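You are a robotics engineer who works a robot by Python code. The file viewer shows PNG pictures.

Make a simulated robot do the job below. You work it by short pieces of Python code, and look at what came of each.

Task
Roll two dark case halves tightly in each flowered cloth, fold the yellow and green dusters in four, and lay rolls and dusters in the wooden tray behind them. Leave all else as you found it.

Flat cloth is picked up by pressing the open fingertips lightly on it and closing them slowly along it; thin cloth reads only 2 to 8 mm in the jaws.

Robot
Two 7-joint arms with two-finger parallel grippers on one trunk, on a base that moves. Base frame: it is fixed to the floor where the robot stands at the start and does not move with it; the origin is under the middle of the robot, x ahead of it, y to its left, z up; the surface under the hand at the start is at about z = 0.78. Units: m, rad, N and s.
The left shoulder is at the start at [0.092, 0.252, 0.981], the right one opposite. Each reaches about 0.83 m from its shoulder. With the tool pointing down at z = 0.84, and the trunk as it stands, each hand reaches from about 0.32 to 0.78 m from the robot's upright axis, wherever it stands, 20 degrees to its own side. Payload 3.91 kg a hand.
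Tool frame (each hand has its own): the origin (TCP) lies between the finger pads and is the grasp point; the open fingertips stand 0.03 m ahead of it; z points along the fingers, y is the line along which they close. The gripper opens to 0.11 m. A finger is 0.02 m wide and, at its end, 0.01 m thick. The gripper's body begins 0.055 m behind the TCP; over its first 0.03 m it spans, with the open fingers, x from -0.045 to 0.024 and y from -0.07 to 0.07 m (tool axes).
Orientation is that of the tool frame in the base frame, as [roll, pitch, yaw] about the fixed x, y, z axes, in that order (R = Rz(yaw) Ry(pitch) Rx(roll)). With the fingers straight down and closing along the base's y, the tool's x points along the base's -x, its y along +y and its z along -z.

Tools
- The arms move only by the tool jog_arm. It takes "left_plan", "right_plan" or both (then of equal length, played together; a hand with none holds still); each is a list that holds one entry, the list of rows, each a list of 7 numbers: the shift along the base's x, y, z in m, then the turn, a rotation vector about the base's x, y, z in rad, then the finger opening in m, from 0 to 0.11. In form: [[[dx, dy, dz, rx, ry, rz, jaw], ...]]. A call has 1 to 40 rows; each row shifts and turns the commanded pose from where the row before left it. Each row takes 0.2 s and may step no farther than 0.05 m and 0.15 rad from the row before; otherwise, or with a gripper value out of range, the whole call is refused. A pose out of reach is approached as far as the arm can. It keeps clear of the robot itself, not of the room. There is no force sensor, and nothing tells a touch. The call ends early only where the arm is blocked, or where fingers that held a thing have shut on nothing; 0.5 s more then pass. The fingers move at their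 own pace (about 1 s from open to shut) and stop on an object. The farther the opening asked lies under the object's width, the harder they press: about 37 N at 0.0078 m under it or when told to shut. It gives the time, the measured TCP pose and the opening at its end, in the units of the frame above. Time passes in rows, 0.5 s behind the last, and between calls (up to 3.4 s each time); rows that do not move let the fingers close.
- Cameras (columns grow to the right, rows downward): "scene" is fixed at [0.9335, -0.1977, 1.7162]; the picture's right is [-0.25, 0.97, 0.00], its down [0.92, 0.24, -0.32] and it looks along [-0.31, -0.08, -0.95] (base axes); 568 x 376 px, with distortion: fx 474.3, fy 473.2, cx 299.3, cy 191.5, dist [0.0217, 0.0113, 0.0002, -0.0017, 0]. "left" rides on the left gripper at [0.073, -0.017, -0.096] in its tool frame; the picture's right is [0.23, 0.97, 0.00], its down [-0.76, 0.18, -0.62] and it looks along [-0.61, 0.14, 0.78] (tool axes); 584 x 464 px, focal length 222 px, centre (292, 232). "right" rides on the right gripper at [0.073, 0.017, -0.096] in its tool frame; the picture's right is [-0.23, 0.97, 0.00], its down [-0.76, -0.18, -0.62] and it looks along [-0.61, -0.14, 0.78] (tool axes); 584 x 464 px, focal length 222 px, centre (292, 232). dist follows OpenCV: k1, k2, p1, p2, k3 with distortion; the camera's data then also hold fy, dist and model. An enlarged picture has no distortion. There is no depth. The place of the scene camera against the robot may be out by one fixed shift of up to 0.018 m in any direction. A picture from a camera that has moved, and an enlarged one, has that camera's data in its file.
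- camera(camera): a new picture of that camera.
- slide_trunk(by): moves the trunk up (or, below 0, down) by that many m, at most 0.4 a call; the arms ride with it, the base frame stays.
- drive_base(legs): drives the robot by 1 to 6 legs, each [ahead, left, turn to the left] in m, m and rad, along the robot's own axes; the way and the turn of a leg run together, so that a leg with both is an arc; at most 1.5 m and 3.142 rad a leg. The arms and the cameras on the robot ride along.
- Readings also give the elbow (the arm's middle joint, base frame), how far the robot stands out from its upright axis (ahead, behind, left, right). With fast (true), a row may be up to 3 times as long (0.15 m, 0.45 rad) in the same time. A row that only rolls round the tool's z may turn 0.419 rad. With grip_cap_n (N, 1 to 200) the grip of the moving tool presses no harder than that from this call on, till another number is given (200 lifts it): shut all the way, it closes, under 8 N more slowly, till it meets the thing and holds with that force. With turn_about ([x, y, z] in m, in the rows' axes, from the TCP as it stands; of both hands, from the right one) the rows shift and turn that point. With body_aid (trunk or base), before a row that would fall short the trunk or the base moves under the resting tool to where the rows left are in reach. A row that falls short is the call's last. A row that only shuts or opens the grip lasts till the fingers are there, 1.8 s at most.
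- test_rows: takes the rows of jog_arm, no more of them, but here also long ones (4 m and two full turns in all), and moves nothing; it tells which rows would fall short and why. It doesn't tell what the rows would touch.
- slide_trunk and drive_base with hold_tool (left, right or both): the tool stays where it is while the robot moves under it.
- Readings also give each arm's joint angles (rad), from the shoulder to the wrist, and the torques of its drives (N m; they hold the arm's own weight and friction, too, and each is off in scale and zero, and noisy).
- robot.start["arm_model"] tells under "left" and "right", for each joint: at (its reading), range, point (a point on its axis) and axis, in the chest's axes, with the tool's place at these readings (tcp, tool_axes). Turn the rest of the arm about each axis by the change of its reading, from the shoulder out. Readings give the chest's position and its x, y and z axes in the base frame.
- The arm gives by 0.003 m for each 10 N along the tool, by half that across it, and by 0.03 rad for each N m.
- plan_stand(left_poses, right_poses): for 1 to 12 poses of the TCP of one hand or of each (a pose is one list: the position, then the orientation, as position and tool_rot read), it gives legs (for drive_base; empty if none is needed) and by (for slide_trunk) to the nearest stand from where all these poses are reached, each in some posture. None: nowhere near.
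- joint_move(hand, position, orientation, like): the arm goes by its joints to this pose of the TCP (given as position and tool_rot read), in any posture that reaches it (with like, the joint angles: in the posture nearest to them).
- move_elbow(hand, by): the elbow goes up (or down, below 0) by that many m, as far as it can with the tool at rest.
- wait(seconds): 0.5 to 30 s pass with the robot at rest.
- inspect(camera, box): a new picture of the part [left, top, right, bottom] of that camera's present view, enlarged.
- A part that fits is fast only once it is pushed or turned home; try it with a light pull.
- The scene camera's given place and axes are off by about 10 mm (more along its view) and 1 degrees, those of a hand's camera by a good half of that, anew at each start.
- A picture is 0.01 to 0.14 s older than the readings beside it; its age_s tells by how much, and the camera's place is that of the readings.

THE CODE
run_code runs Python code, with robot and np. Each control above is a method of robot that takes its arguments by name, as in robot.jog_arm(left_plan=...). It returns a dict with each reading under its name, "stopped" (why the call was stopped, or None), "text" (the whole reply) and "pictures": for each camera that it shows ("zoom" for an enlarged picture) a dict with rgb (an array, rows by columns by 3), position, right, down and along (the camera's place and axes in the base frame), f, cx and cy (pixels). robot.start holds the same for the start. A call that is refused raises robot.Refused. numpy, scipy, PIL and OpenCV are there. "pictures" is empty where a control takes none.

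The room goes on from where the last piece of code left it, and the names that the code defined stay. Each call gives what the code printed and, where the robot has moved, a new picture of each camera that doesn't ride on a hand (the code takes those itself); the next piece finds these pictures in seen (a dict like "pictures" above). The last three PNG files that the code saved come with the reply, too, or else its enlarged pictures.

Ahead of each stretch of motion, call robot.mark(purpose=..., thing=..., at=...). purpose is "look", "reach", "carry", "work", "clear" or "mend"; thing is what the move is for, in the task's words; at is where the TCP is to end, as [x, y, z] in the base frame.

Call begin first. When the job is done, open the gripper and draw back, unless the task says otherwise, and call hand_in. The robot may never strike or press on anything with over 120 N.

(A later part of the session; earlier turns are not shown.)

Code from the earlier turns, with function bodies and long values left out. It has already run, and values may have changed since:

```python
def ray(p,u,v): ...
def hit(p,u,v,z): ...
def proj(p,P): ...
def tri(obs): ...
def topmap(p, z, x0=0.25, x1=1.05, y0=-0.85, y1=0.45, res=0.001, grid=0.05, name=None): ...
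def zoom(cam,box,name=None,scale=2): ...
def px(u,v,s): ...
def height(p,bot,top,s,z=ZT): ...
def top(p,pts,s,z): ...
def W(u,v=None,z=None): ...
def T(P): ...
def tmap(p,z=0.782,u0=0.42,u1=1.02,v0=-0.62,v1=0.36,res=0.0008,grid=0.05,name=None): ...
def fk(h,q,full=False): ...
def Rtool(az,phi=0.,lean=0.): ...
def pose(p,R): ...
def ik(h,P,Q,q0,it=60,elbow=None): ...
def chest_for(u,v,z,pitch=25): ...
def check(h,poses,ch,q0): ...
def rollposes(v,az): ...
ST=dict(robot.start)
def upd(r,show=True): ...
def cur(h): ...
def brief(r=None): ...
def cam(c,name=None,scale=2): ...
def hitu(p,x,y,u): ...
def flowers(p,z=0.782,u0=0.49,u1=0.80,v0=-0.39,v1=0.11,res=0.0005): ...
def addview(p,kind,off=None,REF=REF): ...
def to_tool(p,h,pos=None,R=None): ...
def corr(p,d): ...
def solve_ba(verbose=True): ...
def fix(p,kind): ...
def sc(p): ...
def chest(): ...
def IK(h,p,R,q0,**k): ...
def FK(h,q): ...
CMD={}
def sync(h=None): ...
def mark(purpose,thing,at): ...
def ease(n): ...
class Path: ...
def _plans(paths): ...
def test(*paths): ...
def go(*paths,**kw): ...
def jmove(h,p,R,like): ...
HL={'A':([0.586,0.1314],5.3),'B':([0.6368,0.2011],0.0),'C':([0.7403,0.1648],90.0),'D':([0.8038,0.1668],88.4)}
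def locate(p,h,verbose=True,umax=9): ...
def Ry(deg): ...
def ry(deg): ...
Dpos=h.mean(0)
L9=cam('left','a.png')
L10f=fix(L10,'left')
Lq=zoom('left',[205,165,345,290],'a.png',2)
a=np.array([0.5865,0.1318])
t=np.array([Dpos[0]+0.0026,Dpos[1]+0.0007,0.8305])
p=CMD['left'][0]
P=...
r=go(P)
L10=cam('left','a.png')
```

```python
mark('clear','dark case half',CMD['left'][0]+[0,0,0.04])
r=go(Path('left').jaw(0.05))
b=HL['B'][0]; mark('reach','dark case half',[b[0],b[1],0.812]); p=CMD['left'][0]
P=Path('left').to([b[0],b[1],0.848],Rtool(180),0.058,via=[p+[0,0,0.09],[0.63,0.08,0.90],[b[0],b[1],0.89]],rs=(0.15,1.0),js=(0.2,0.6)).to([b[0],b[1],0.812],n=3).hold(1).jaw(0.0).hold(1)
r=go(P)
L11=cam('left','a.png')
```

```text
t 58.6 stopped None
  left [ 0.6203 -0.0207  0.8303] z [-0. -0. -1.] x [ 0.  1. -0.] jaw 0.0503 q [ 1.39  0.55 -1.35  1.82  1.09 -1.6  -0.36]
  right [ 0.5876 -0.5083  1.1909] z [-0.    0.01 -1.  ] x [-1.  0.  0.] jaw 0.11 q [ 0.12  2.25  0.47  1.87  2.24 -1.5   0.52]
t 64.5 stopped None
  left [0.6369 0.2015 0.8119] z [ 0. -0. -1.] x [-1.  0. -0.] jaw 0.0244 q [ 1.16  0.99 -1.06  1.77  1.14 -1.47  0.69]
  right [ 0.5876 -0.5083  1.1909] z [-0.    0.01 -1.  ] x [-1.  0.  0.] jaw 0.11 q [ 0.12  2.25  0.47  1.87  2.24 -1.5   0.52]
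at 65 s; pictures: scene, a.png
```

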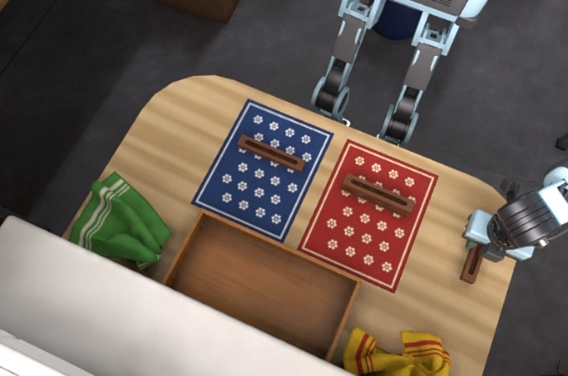

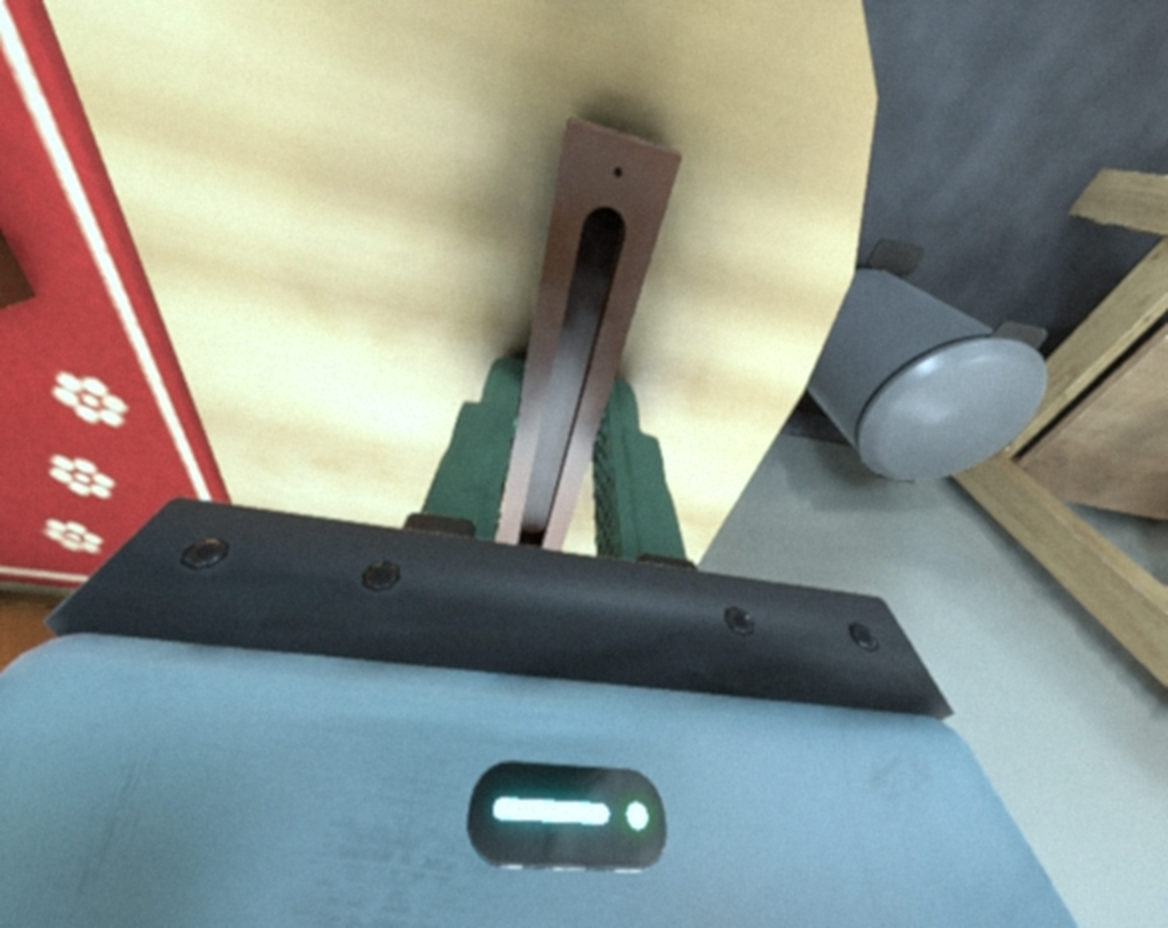

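```python
t=np.array([0.6218,-0.2583,0.8312]); mark('carry','dark case half',t); p=CMD['left'][0]
P=Path('left').to(t+[0,0,0.02],Rtool(89.9),via=[p+[0,0,0.11],[0.63,0.12,0.91],[0.62,-0.12,0.90],t+[0,0,0.06]],rs=(0.12,0.9),v=0.042).to(t,n=2).hold(1)
r=go(P)
L10=cam('left','a.png'); locate(L10,'left'); zoom('scene',[215,115,325,190],'b.png',2);
```

```text
dev left [-0.0003 -0.0001  0.0019] 0.008
t 69.1 stopped None
  left [ 0.6215 -0.2584  0.8331] z [ 0.01  0.   -1.  ] x [-0.  1. -0.] jaw 0.0244 q [ 1.49 -0.15 -1.46  1.2   1.07 -1.57 -0.24]
  right [ 0.5873 -0.5082  1.1911] z [-0.    0.01 -1.  ] x [-1.  0.  0.] jaw 0.11 q [ 0.12  2.25  0.47  1.87  2.24 -1.49  0.52]
left n 15 true - told [-0.001   0.0024 -0.0013] rot [-0.0039  0.0038 -0.0008] cost 1.3
at 69 s; pictures: scene, a.png, b.png
```

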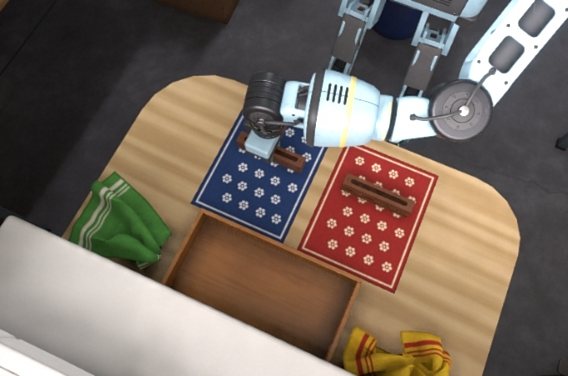

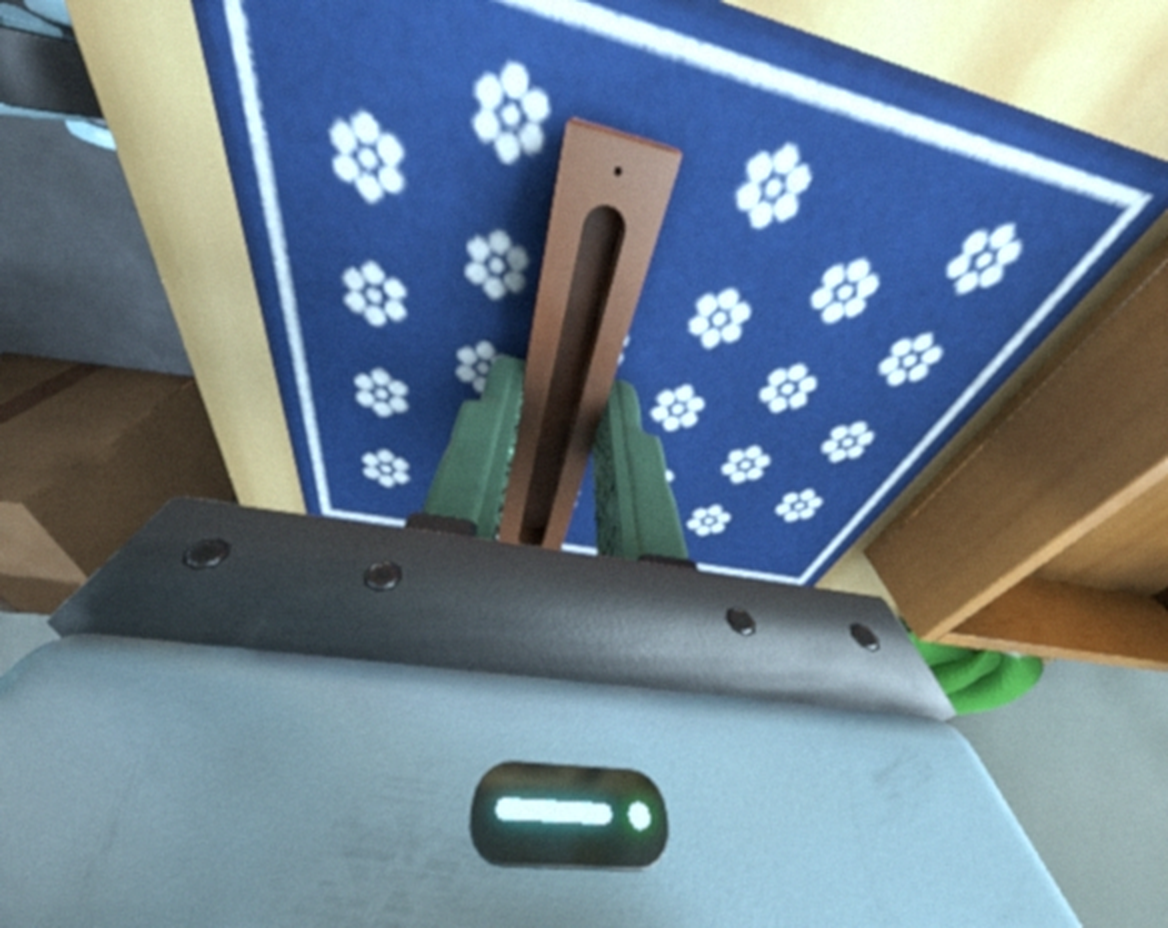

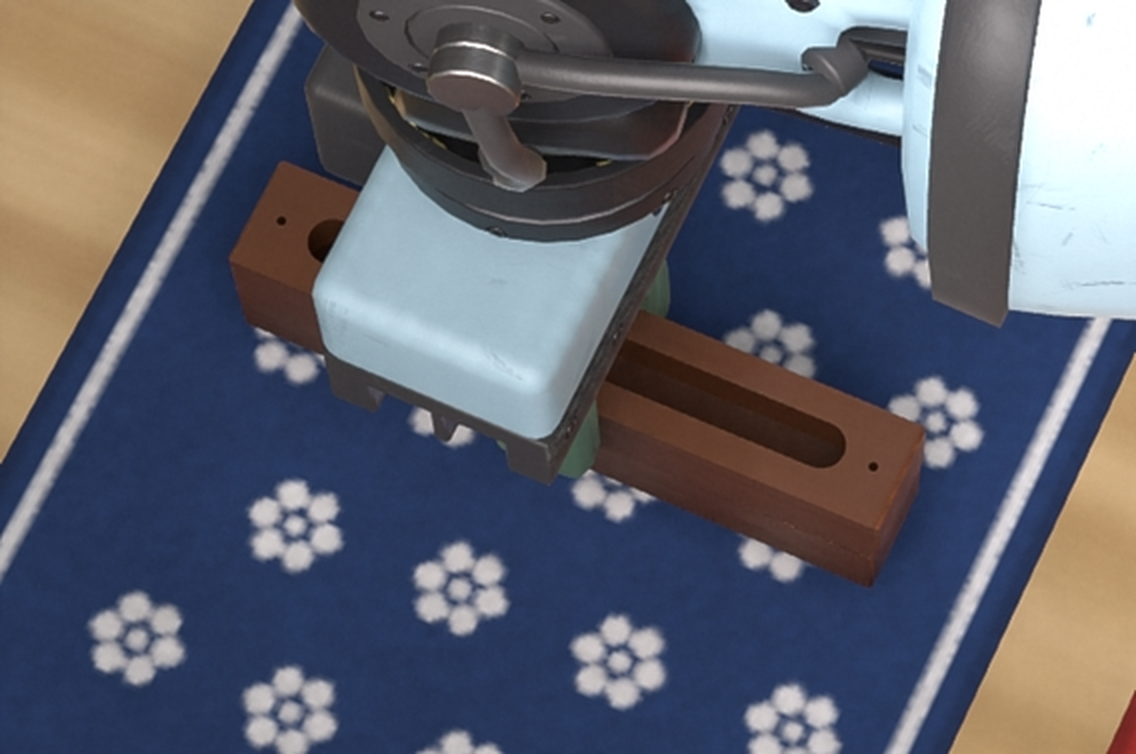

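```python
mark('clear','dark case half',CMD['left'][0]+[0,0,0.04])
r=go(Path('left').jaw(0.048))
VB=-0.2585; SP=0.066
p=CMD['left'][0]; t=np.array([0.536,VB+SP,0.85]); mark('reach','blue flowered cloth',[0.536,VB+SP,0.81])
P=Path('left').to(t,Rtool(90),0.028,via=[p+[0,0,0.075],[0.56,VB+SP-0.01,0.89]],js=(0.4,0.9))
r=go(P)
qRn=np.array([1.78,0.06,-1.74,1.79,1.36,-1.43,0.18])
p1=[0.54,-0.39,0.93]; q1=IK('right',p1,Rtool(-90),qRn); print(q1)
q0=np.array(ST['right_joint angles'])
for s in np.linspace(0,1,9):
    P_,Q,pts=FK('right',q0+(q1[0]-q0)*s); print(P_,np.round(T(Q[:,2]),2),pts[5],pts[3])
```

```text
t 69.9 stopped None
  left [ 0.6211 -0.2575  0.8307] z [ 0. -0. -1.] x [ 0.  1. -0.] jaw 0.0483 q [ 1.48 -0.14 -1.46  1.21  1.07 -1.56 -0.25]
  right [ 0.5875 -0.5083  1.191 ] z [-0.    0.01 -1.  ] x [-1.  0.  0.] jaw 0.11 q [ 0.12  2.25  0.47  1.87  2.24 -1.5   0.52]
t 71.4 stopped None
  left [ 0.5353 -0.1921  0.85  ] z [ 0.   -0.01 -1.  ] x [ 0.    1.   -0.01] jaw 0.0288 q [ 1.43  0.1  -1.48  1.77  1.06 -1.69  0.04]
  right [ 0.5877 -0.5084  1.1911] z [-0.    0.01 -1.  ] x [-1.  0.  0.] jaw 0.11 q [ 0.12  2.25  0.47  1.87  2.24 -1.49  0.52]
(array([ 1.771 ,  1.0651, -1.586 ,  2.2963,  1.3879, -1.499 , -0.3364]), 0.0, 0.22, array([ 0.4112, -0.6691,  1.1474]))
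[ 0.5875 -0.5084  1.191 ] [-0.    0.01 -1.  ] [ 0.5884 -0.5096  1.381 ] [ 0.3101 -0.643   1.3865]
[ 0.5607 -0.5734  1.1613] [ 0.01  0.02 -1.  ] [ 0.5587 -0.5776  1.3512] [ 0.2662 -0.676   1.3535]
[ 0.5368 -0.6068  1.115 ] [ 0.    0.07 -1.  ] [ 0.5359 -0.6198  1.3045] [ 0.2382 -0.7012  1.3077]
[ 0.5236 -0.6078  1.0615] [-0.01  0.13 -0.99] [ 0.5263 -0.6319  1.2499] [ 0.2298 -0.7176  1.256 ]
[ 0.5222 -0.581   1.0117] [-0.04  0.18 -0.98] [ 0.5296 -0.6144  1.1986] [ 0.2415 -0.7248  1.2062]
[ 0.5283 -0.5351  0.9734] [-0.06  0.19 -0.98] [ 0.5403 -0.5721  1.1593] [ 0.271  -0.7227  1.1657]
[ 0.5356 -0.4808  0.9488] [-0.07  0.17 -0.98] [ 0.5498 -0.5135  1.1354] [ 0.3135 -0.7121  1.1404]
[ 0.5396 -0.4293  0.9357] [-0.06  0.11 -0.99] [ 0.5507 -0.4493  1.1243] [ 0.3626 -0.6938  1.1339]
[ 0.54 -0.39  0.93] [-0. -0. -1.] [ 0.5401 -0.39    1.12  ] [ 0.4112 -0.6691  1.1474]
at 71 s; pictures: scene
```

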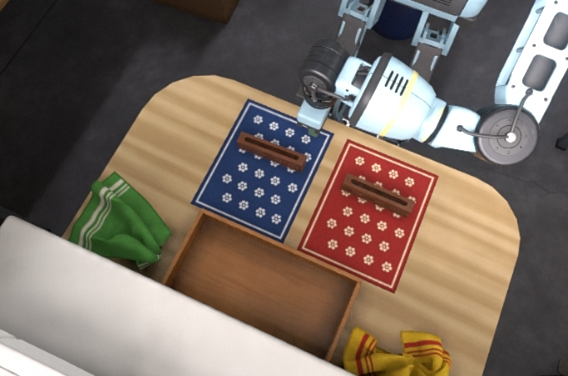

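```python
p1=[0.537,-0.345,0.895]; q1=IK('right',p1,Rtool(-90),qRn); print(q1)
mark('reach','blue flowered cloth',[0.536,VB-SP,0.81])
r=jmove('right',p1,Rtool(-90),q1[0])
Ra=cam('right','a.png'); La=cam('left','b.png'); locate(Ra,'right'); locate(La,'left');
```

```text
(array([ 1.7087,  0.9123, -1.638 ,  2.2634,  1.2873, -1.4679, -0.2041]), 0.0, 0.25, array([ 0.4471, -0.6376,  1.1248]))
t 75.8 stopped None
  left [ 0.5356 -0.1922  0.8505] z [-0. -0. -1.] x [ 0.  1. -0.] jaw 0.0288 q [ 1.43  0.1  -1.48  1.77  1.06 -1.69  0.04]
  right [ 0.5373 -0.3451  0.8946] z [ 0. -0. -1.] x [ 0. -1.  0.] jaw 0.11 q [ 1.67  0.91 -1.6   2.26  1.28 -1.5  -0.21]
right n 11 true - told [ 0.0031 -0.0032  0.0011] rot [-0.0049 -0.0051 -0.0017] cost 18.2
left n 11 true - told [-0.0002  0.0012 -0.0009] rot [-0.005   0.0035 -0.0008] cost 1.8
at 76 s; pictures: scene, a.png, b.png
```

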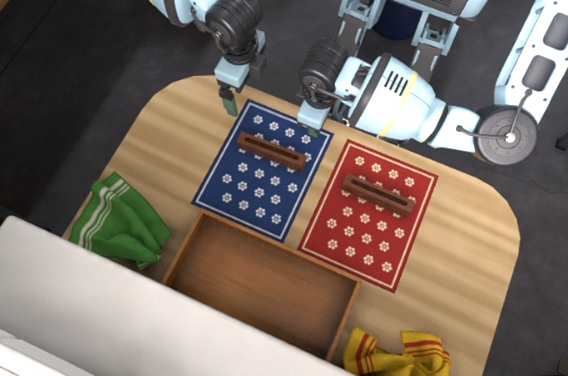

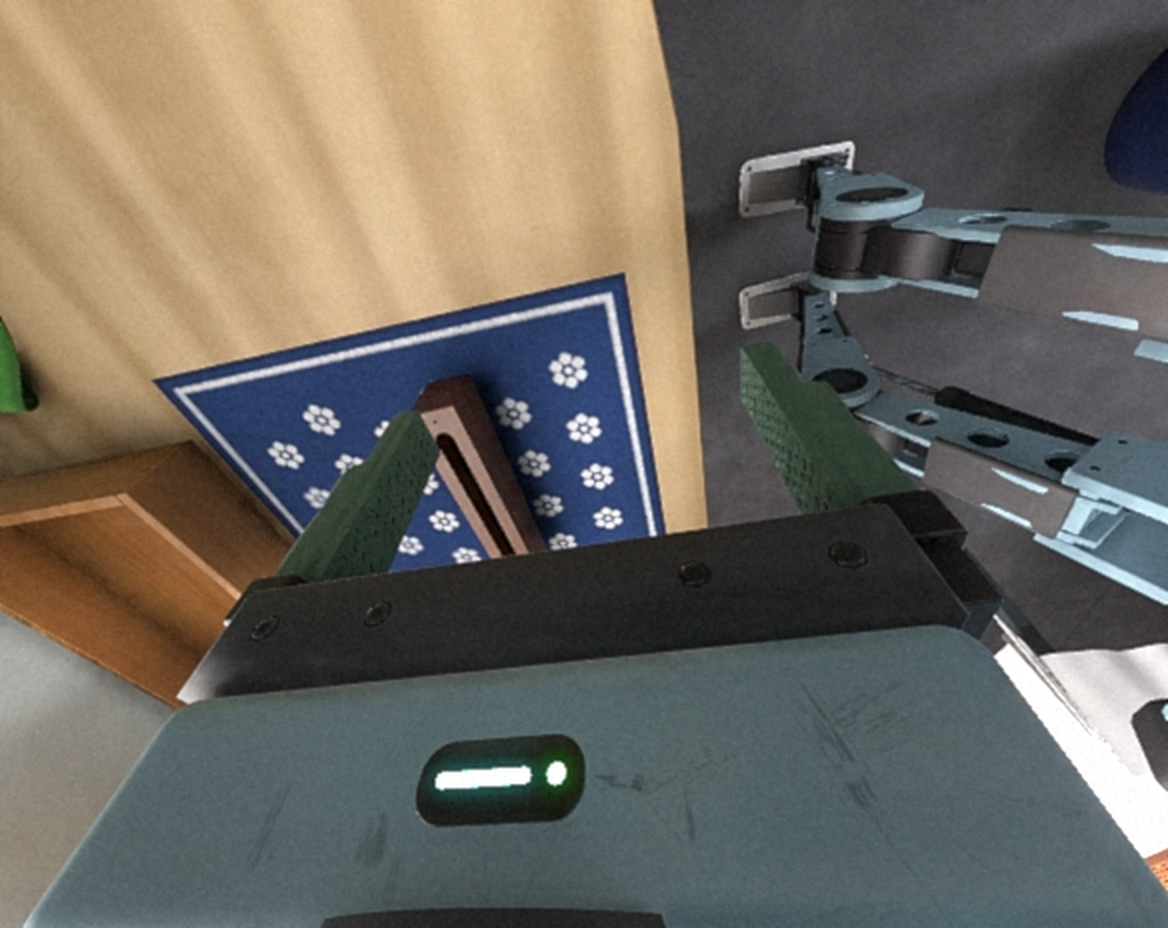

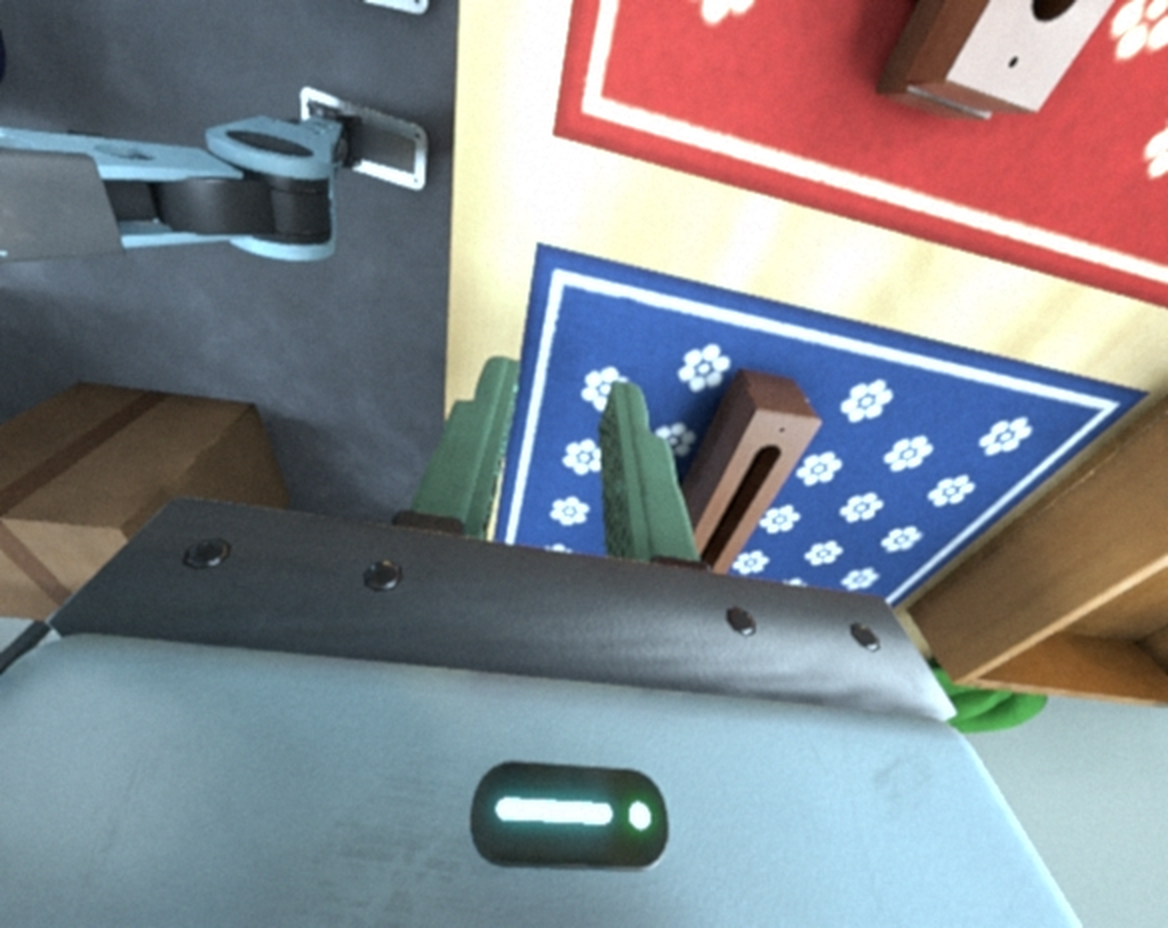

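```python
OFF={'left':np.array([-0.0005,0.0012,-0.001]),'right':np.array([0.003,-0.003,0.001])}
AZ={'left':90,'right':-90}; SG={'left':1,'right':-1}
def told(h,p): return np.array(p,float)-OFF[h]
Ps=[]
for h in ('left','right'):
    t=told(h,[0.5365,VB+SG[h]*SP,0.8100])
    P=Path(h).to(t+[0,0,0.012],Rtool(AZ[h]),0.029,via=[t+[0,0,0.035]],n=5,js=(0,0.7)).to(t,n=2).hold(1); Ps.append(P)
test(*Ps); r=go(*Ps)
Ra=cam('right','a.png'); La=cam('left','b.png'); locate(Ra,'right'); locate(La,'left');
print([CMD[h][0] for h in CMD],ST['left_joint torques'],ST['right_joint torques'])
```

```text
left rows 8 max step 0.007 0.0
right rows 8 max step 0.02 0.001
every row is in reach
  dev left [0.0001 0.0001 0.0025] 0.009
  dev right [-0.0001  0.0007  0.0024] 0.008
t 77.5 stopped None
  left [ 0.5371 -0.1936  0.8135] z [ 0.   -0.01 -1.  ] x [ 0.    1.   -0.01] jaw 0.0288 q [ 1.39  0.1  -1.52  1.7   1.   -1.62 -0.  ]
  right [ 0.5334 -0.3208  0.8114] z [-0.01  0.01 -1.  ] x [-0. -1. -0.] jaw 0.0293 q [ 1.51  0.8  -1.67  2.13  1.08 -1.39 -0.18]
right n 5 true - told [ 0.0032 -0.0041  0.0022] rot [-0.0057 -0.0027 -0.0002] cost 1.2
left n 7 true - told [-0.0005  0.0011 -0.0011] rot [-0.0037  0.0027 -0.0002] cost 0.7
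[array([ 0.537 , -0.1937,  0.811 ]), array([ 0.5335, -0.3215,  0.809 ])] [11.68, -3.49, 6.82, 3.41, 0.07, 0.09, 0.19] [11.9, 1.57, 7.13, 2.84, 0.2, 0.12, -0.01]
at 78 s; pictures: scene, a.png, b.png
```

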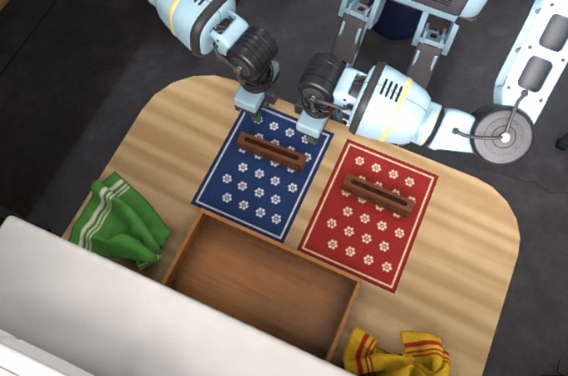

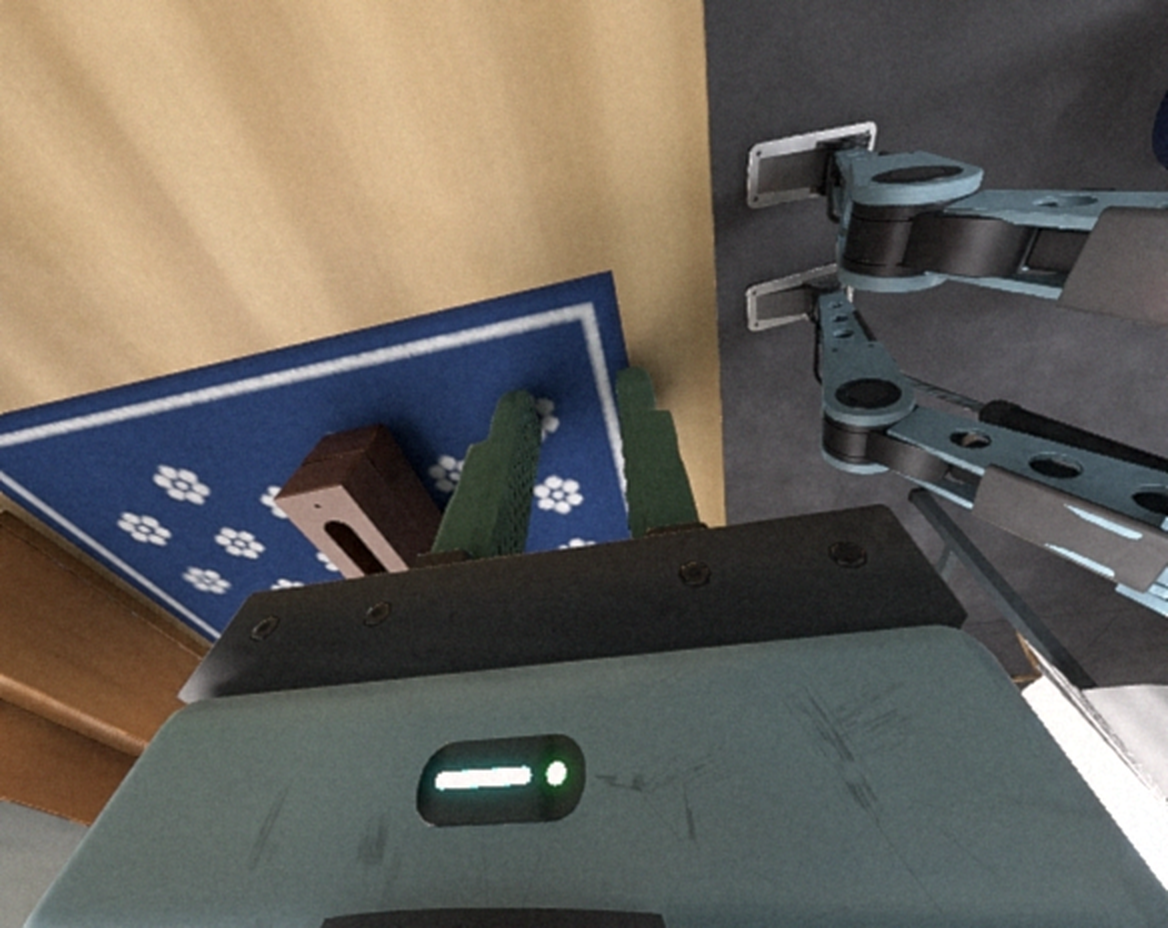

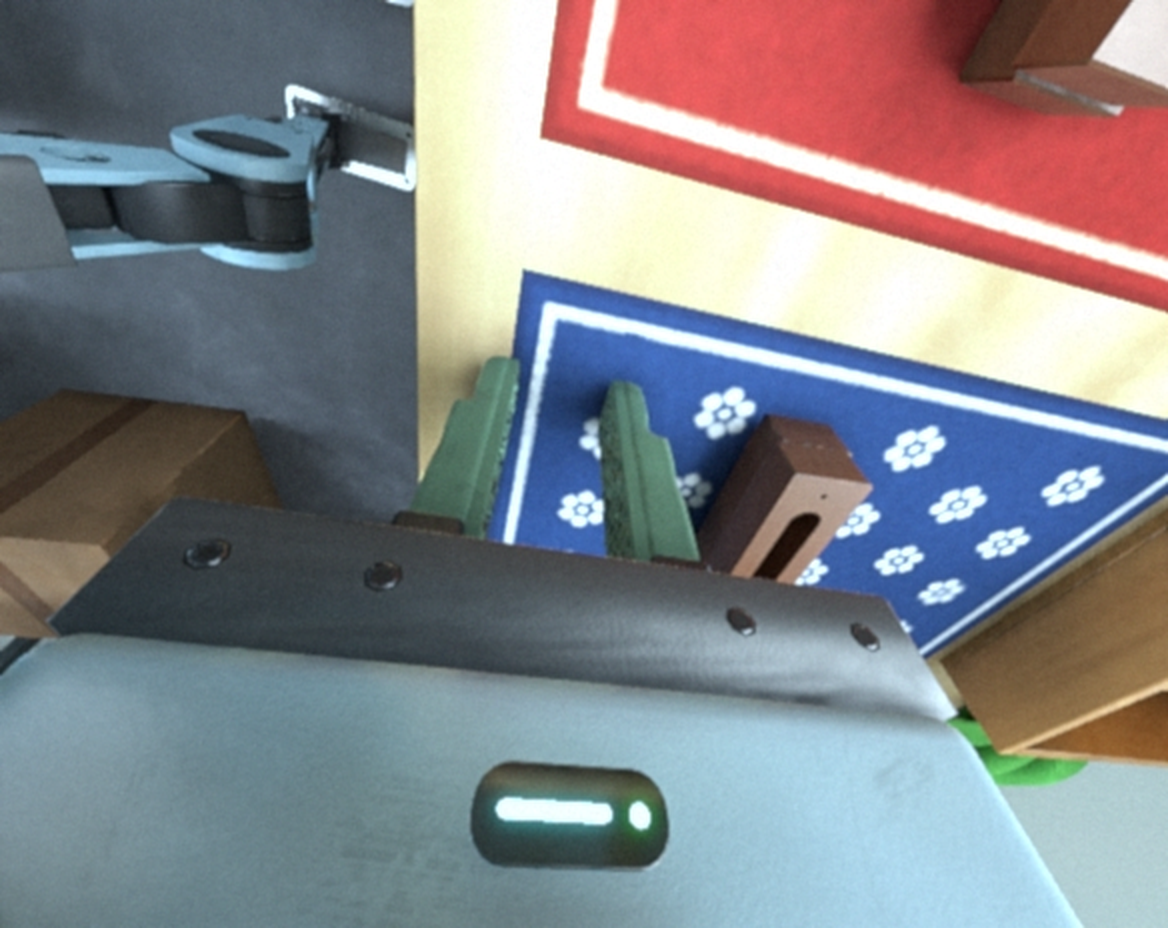

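```python
OFF['right']=np.array([0.0032,-0.004,0.0012]); OFF['left']=np.array([-0.0005,0.0011,-0.001])
mark('work','blue flowered cloth',[0.548,VB+SP,0.812])
Ps=[]
for h in ('left','right'):
    P=Path(h)
    for i,j in enumerate([0.025,0.021,0.017,0.013,0.009,0.005]):
        P.add(P.p+[0.0015,0,0.0006 if i==0 else 0],j=j)
    P.jaw(0.0,2); Ps.append(P)
r=go(*Ps,grip_cap_n=26)
def both(box_l=[170,90,400,280],box_r=[184,90,414,280]):
    a=zoom('left',box_l,'a.png',2); b=zoom('right',box_r,'b.png',2); return a,b
both();
```

```text
dev left [ 0.0001 -0.0004  0.002 ] 0.006
  dev right [-0.0004  0.0002  0.0017] 0.006
t 79.8 stopped None
  left [ 0.5461 -0.1941  0.8136] z [ 0. -0. -1.] x [-0.  1. -0.] jaw 0.0017 q [ 1.39  0.1  -1.52  1.67  1.01 -1.62 -0.02]
  right [ 0.5421 -0.3213  0.8113] z [-0.    0.01 -1.  ] x [-0. -1. -0.] jaw 0.0017 q [ 1.52  0.8  -1.67  2.11  1.09 -1.38 -0.2 ]
at 80 s; pictures: scene, a.png, b.png
```

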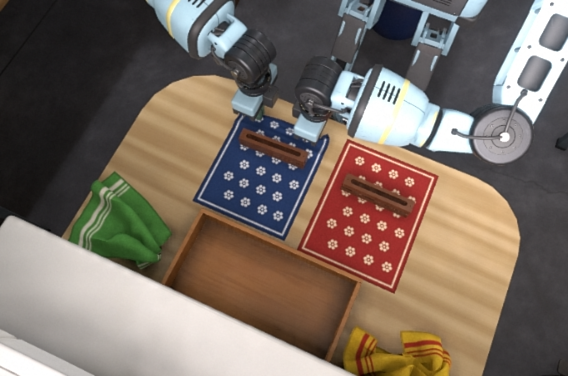

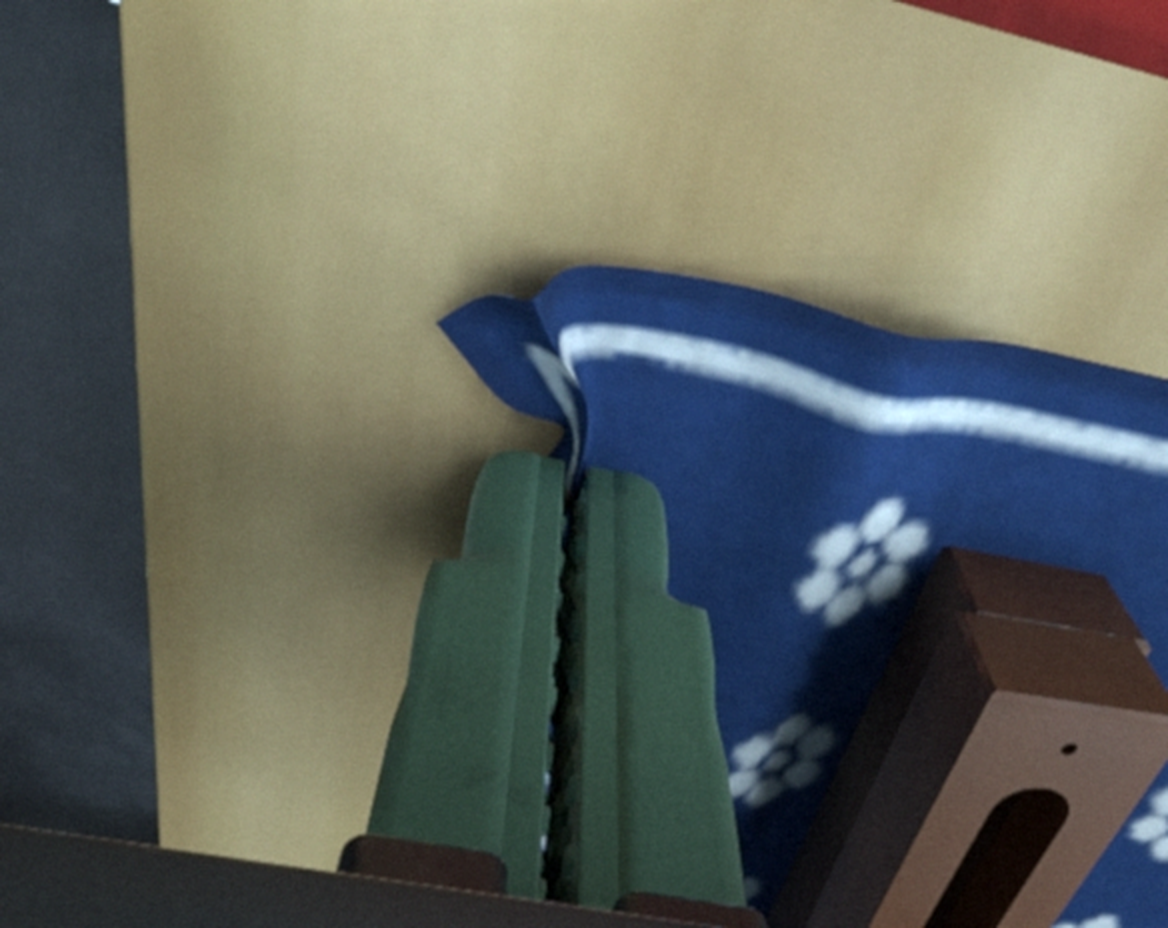

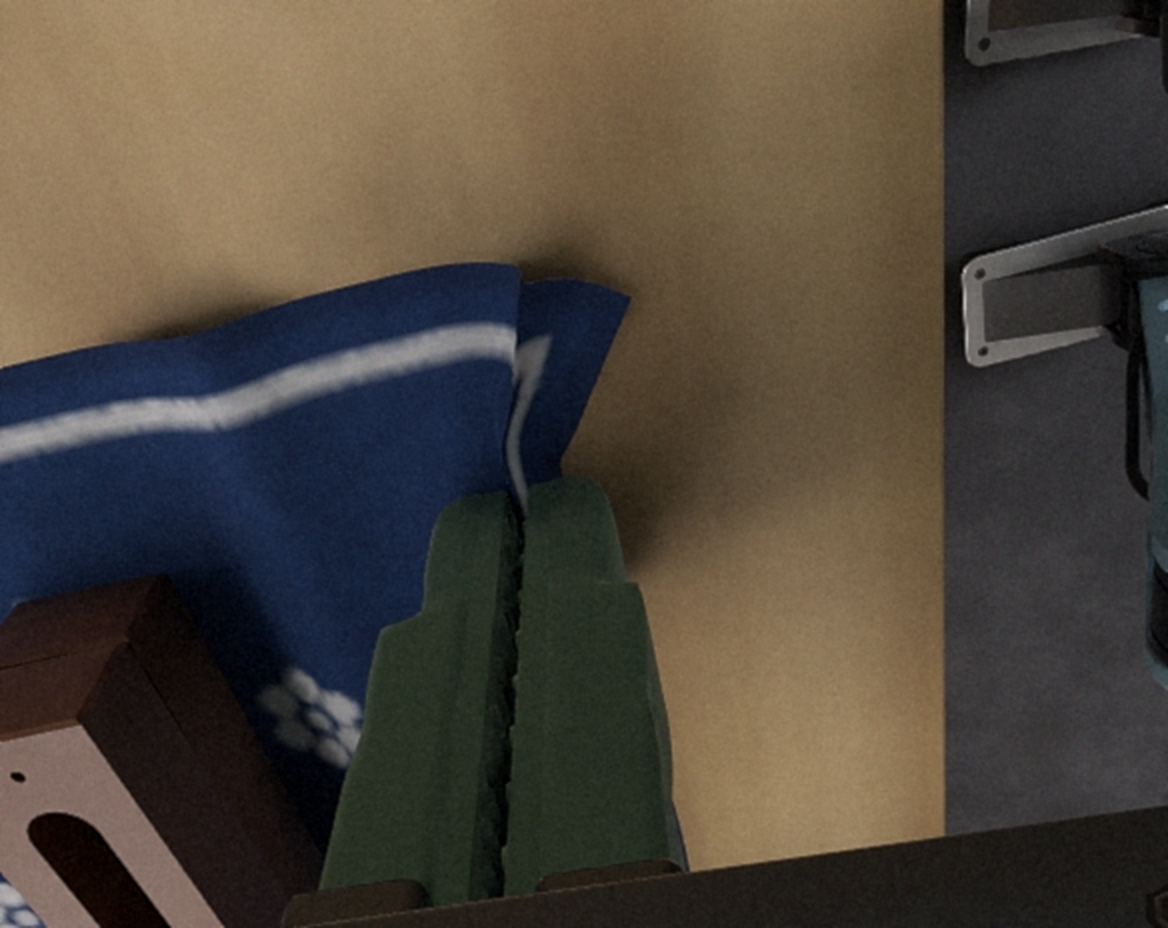

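```python
a,b=both()
def tw(p,h): # corrected camera, moved into the common frame
    q=fix(p,h); q=dict(q); q['position']=q['position']+W(OFF[h]); return q
print(T(top(tw(a,'left'),[(1068,748),(997,690)],2,0.8145)),T(top(tw(a,'left'),[(946,547),(1106,574)],2,0.7805)))
print(T(top(tw(b,'right'),[(17,776),(83,724)],2,0.8145)),T(top(tw(b,'right'),[(165,575),(16,603)],2,0.7805)))
for h in CMD: print(cur(h)[0]+OFF[h])
```

```text
[[ 0.6076 -0.1902  0.8145]
 [ 0.5953 -0.1838  0.8145]] [[ 0.5986 -0.185   0.7805]
 [ 0.6228 -0.1841  0.7805]]
[[ 0.6115 -0.3247  0.8145]
 [ 0.599  -0.3309  0.8145]] [[ 0.5991 -0.3303  0.7805]
 [ 0.6231 -0.3305  0.7805]]
[ 0.5456 -0.193   0.8126]
[ 0.5453 -0.3253  0.8125]
at 80 s; pictures: a.png, b.png
```

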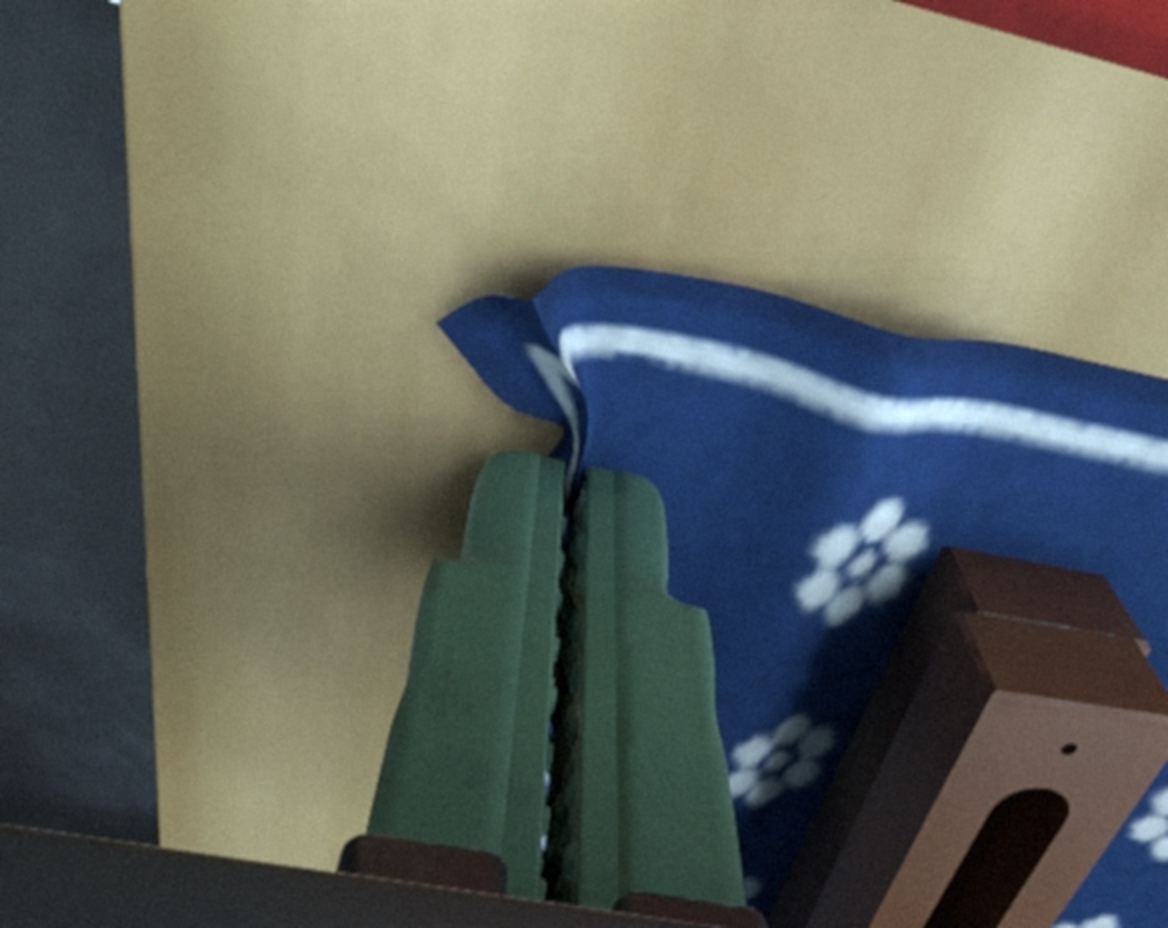

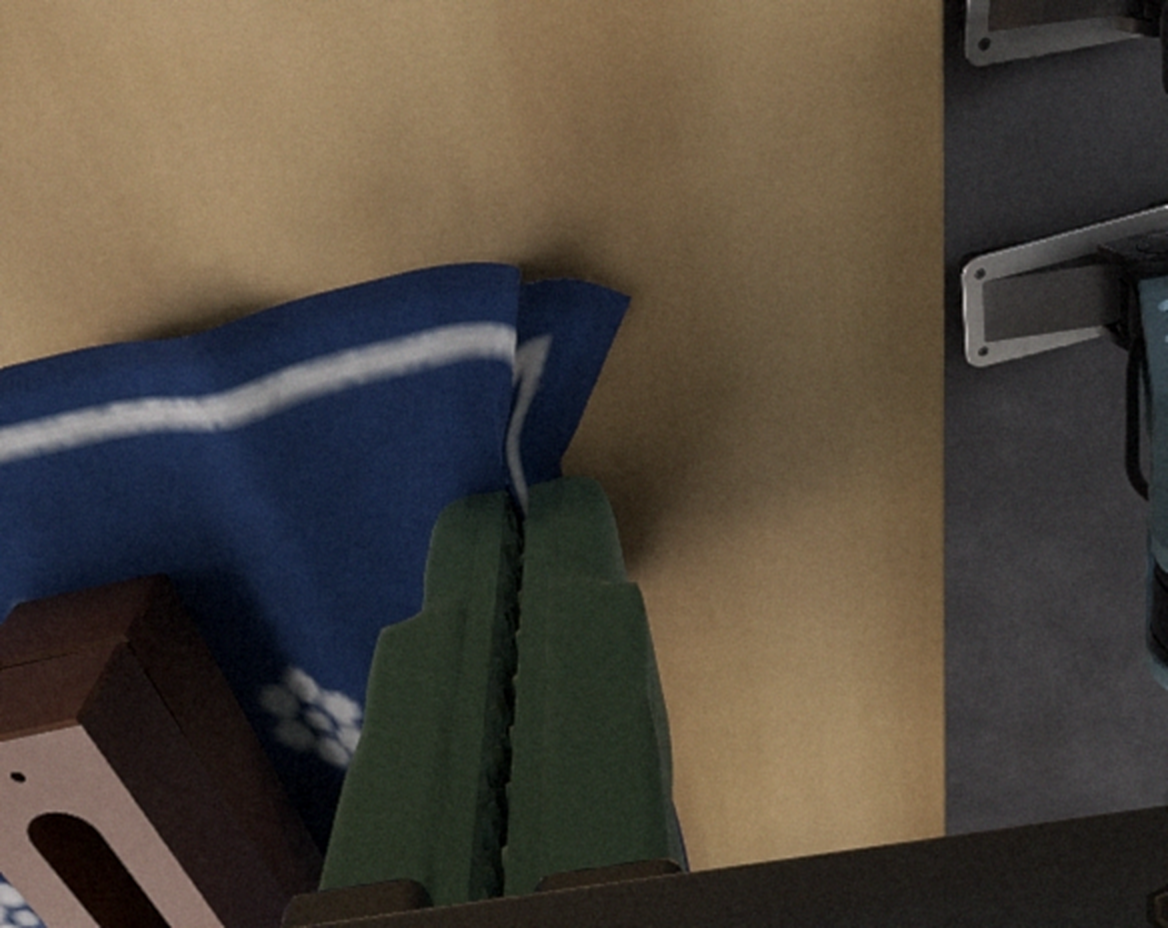

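```python
def tippose(h,u,v,z,phi):
    """true fingertip centre -> told TCP, orientation"""
    return told(h,np.array([u,v,z])+ry(phi)@np.array([0,0,0.03])),Rtool(AZ[h],phi)
def flap_path(h,ub,v,L=0.053):
    P=Path(h); k=L/0.053
    for x,z,f in [(-50*k,9,2),(-44*k,21,6),(-35*k,33,11),(-24*k,43,17),(-11,48,23),(1,48,29),(10+(L-0.053)*600,46,33),(15+(L-0.053)*1000,43,35)]:
        P.add(*tippose(h,ub+x/1000,v,0.7805+z/1000,f))
    return P.hold(1)
ub=0.5988
mark('work','blue flowered cloth',[0.631,VB+SP,0.848])
Ps=[flap_path(h,ub,VB+SG[h]*SP) for h in ('left','right')]
test(*Ps); r=go(*Ps)
both(); zoom('scene',[190,100,340,200],'c.png',2);
```

```text
left rows 9 max step 0.017 0.105
right rows 9 max step 0.017 0.105
every row is in reach
t 82.2 stopped None
  left [ 0.6314 -0.1935  0.8493] z [-0.57 -0.   -0.82] x [-0.  1. -0.] jaw 0.0017 q [ 1.52 -0.18 -1.29  0.73  1.5  -1.85 -0.65]
  right [ 0.6274 -0.3204  0.8475] z [-0.57  0.   -0.82] x [-0. -1. -0.] jaw 0.0017 q [ 1.62  0.5  -1.57  1.32  1.77 -1.75 -0.73]
at 82 s; pictures: scene, a.png, b.png, c.png
```

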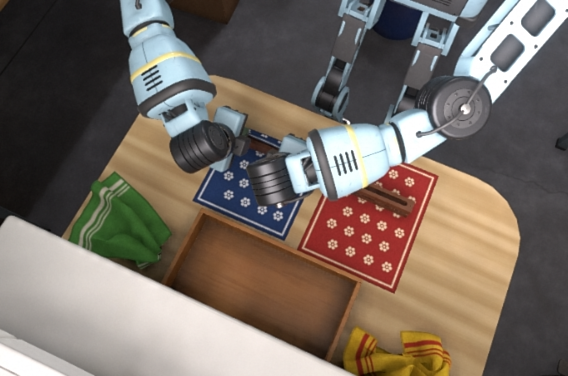

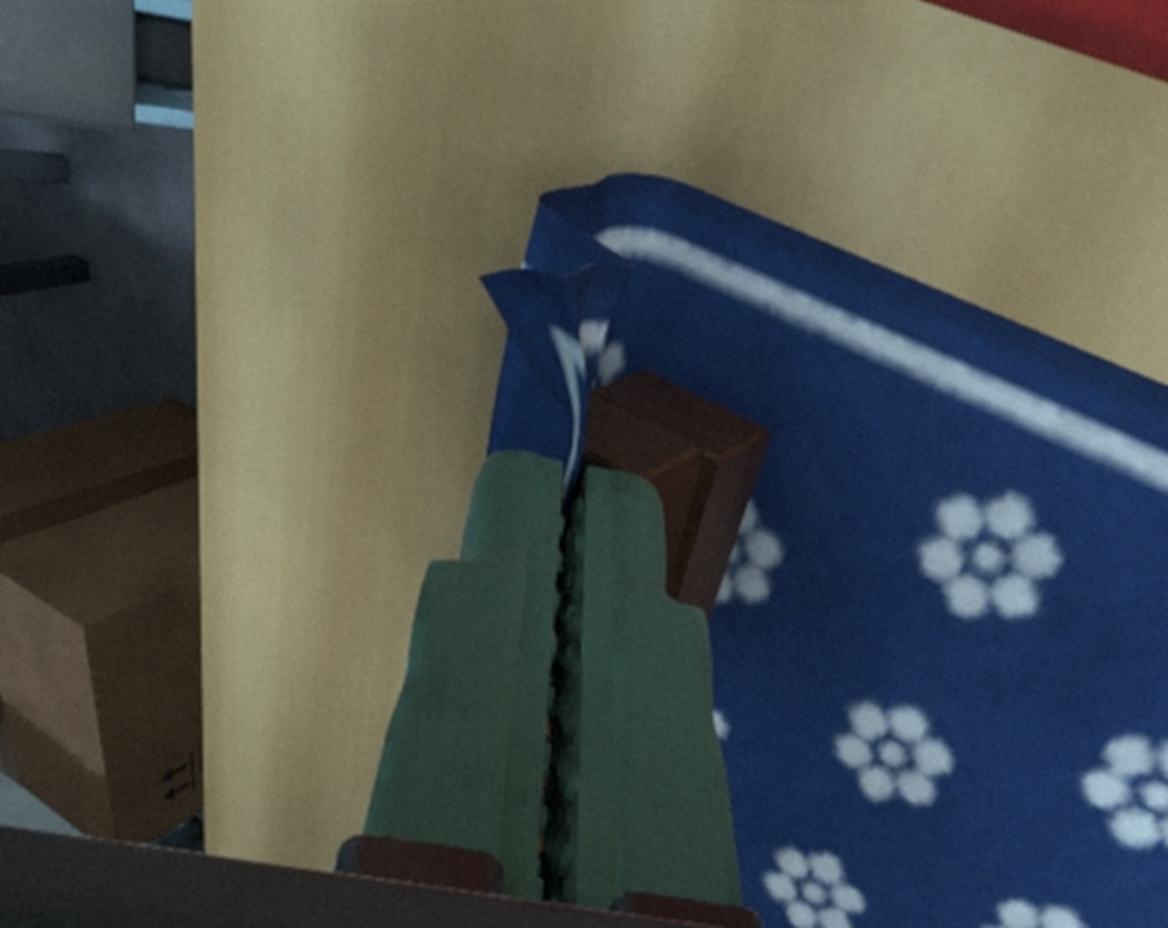

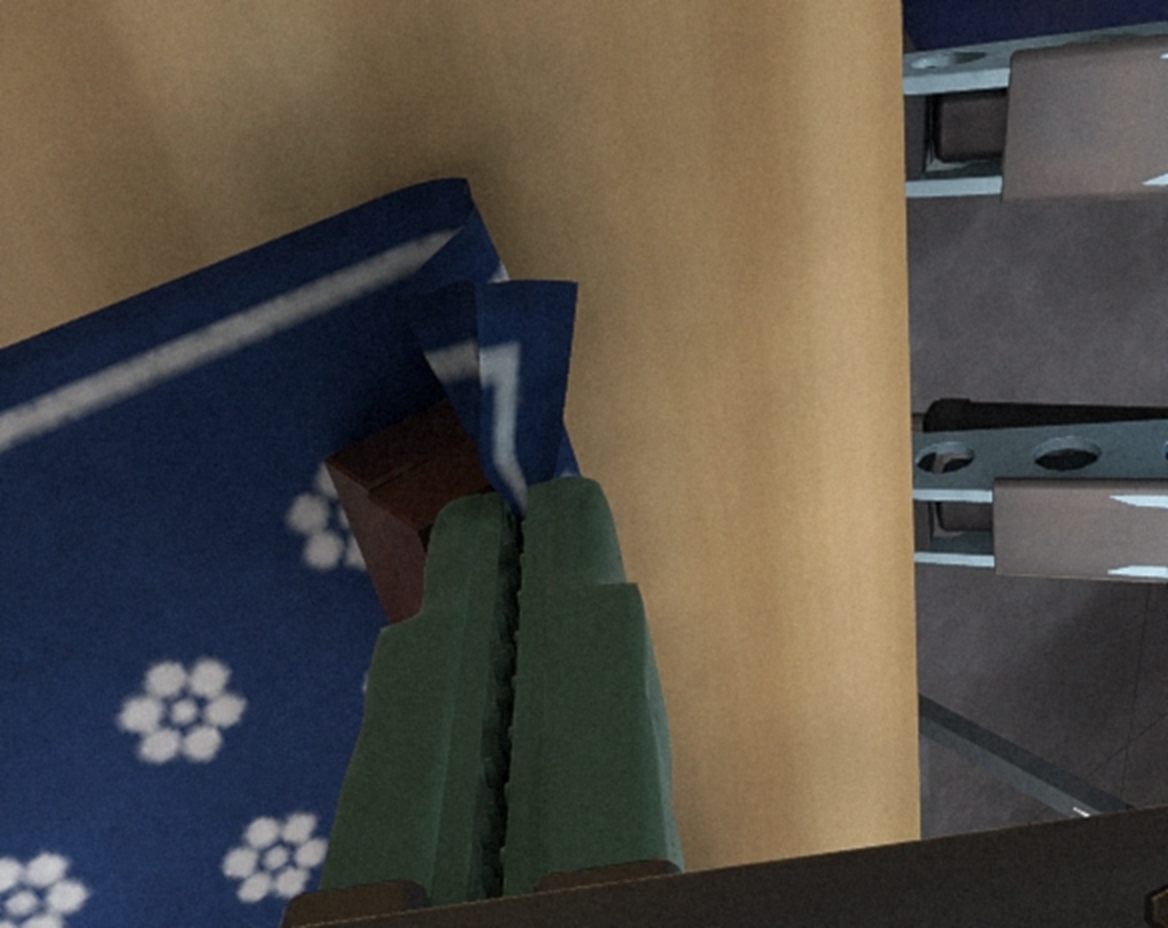

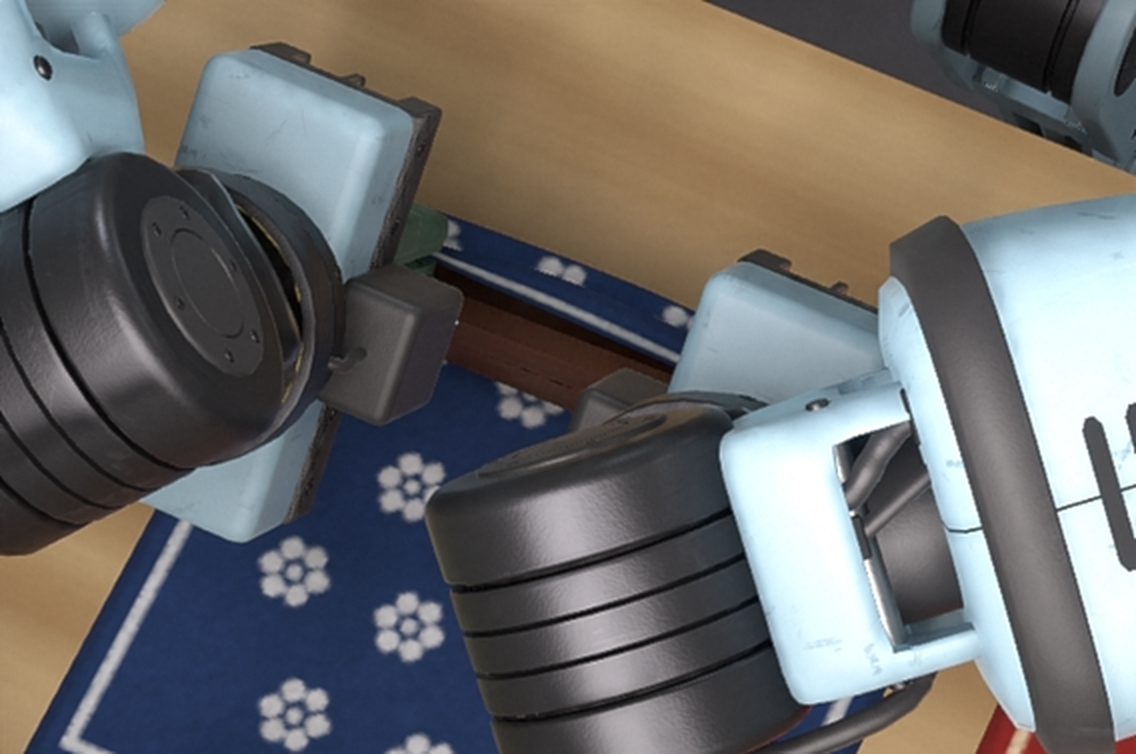

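```python
PL=Path('left').add(*tippose('left',ub+0.020,VB+SP,0.7805+0.041,35)).hold(1)
PR=Path('right').add(*tippose('right',ub+0.020,VB-SP,0.7805+0.041,35)).hold(1)
PR.jaw(0.010).add(*tippose('right',ub+0.024,VB-SP,0.7805+0.039,35),j=0.020).add(*tippose('right',ub+0.031,VB-SP,0.7805+0.036,35),j=0.024).hold(1)
r=go(PL,PR)
both(); zoom('scene',[190,100,340,200],'c.png',2);
```

```text
t 83.8 stopped None
  left [ 0.6361 -0.1937  0.8475] z [-0.57 -0.   -0.82] x [ 0.  1. -0.] jaw 0.0017 q [ 1.52 -0.2  -1.3   0.68  1.49 -1.85 -0.68]
  right [ 0.6436 -0.321   0.8402] z [-0.57  0.   -0.82] x [ 0. -1. -0.] jaw 0.0244 q [ 1.61  0.45 -1.57  1.22  1.76 -1.76 -0.8 ]
at 84 s; pictures: scene, a.png, b.png, c.png
```

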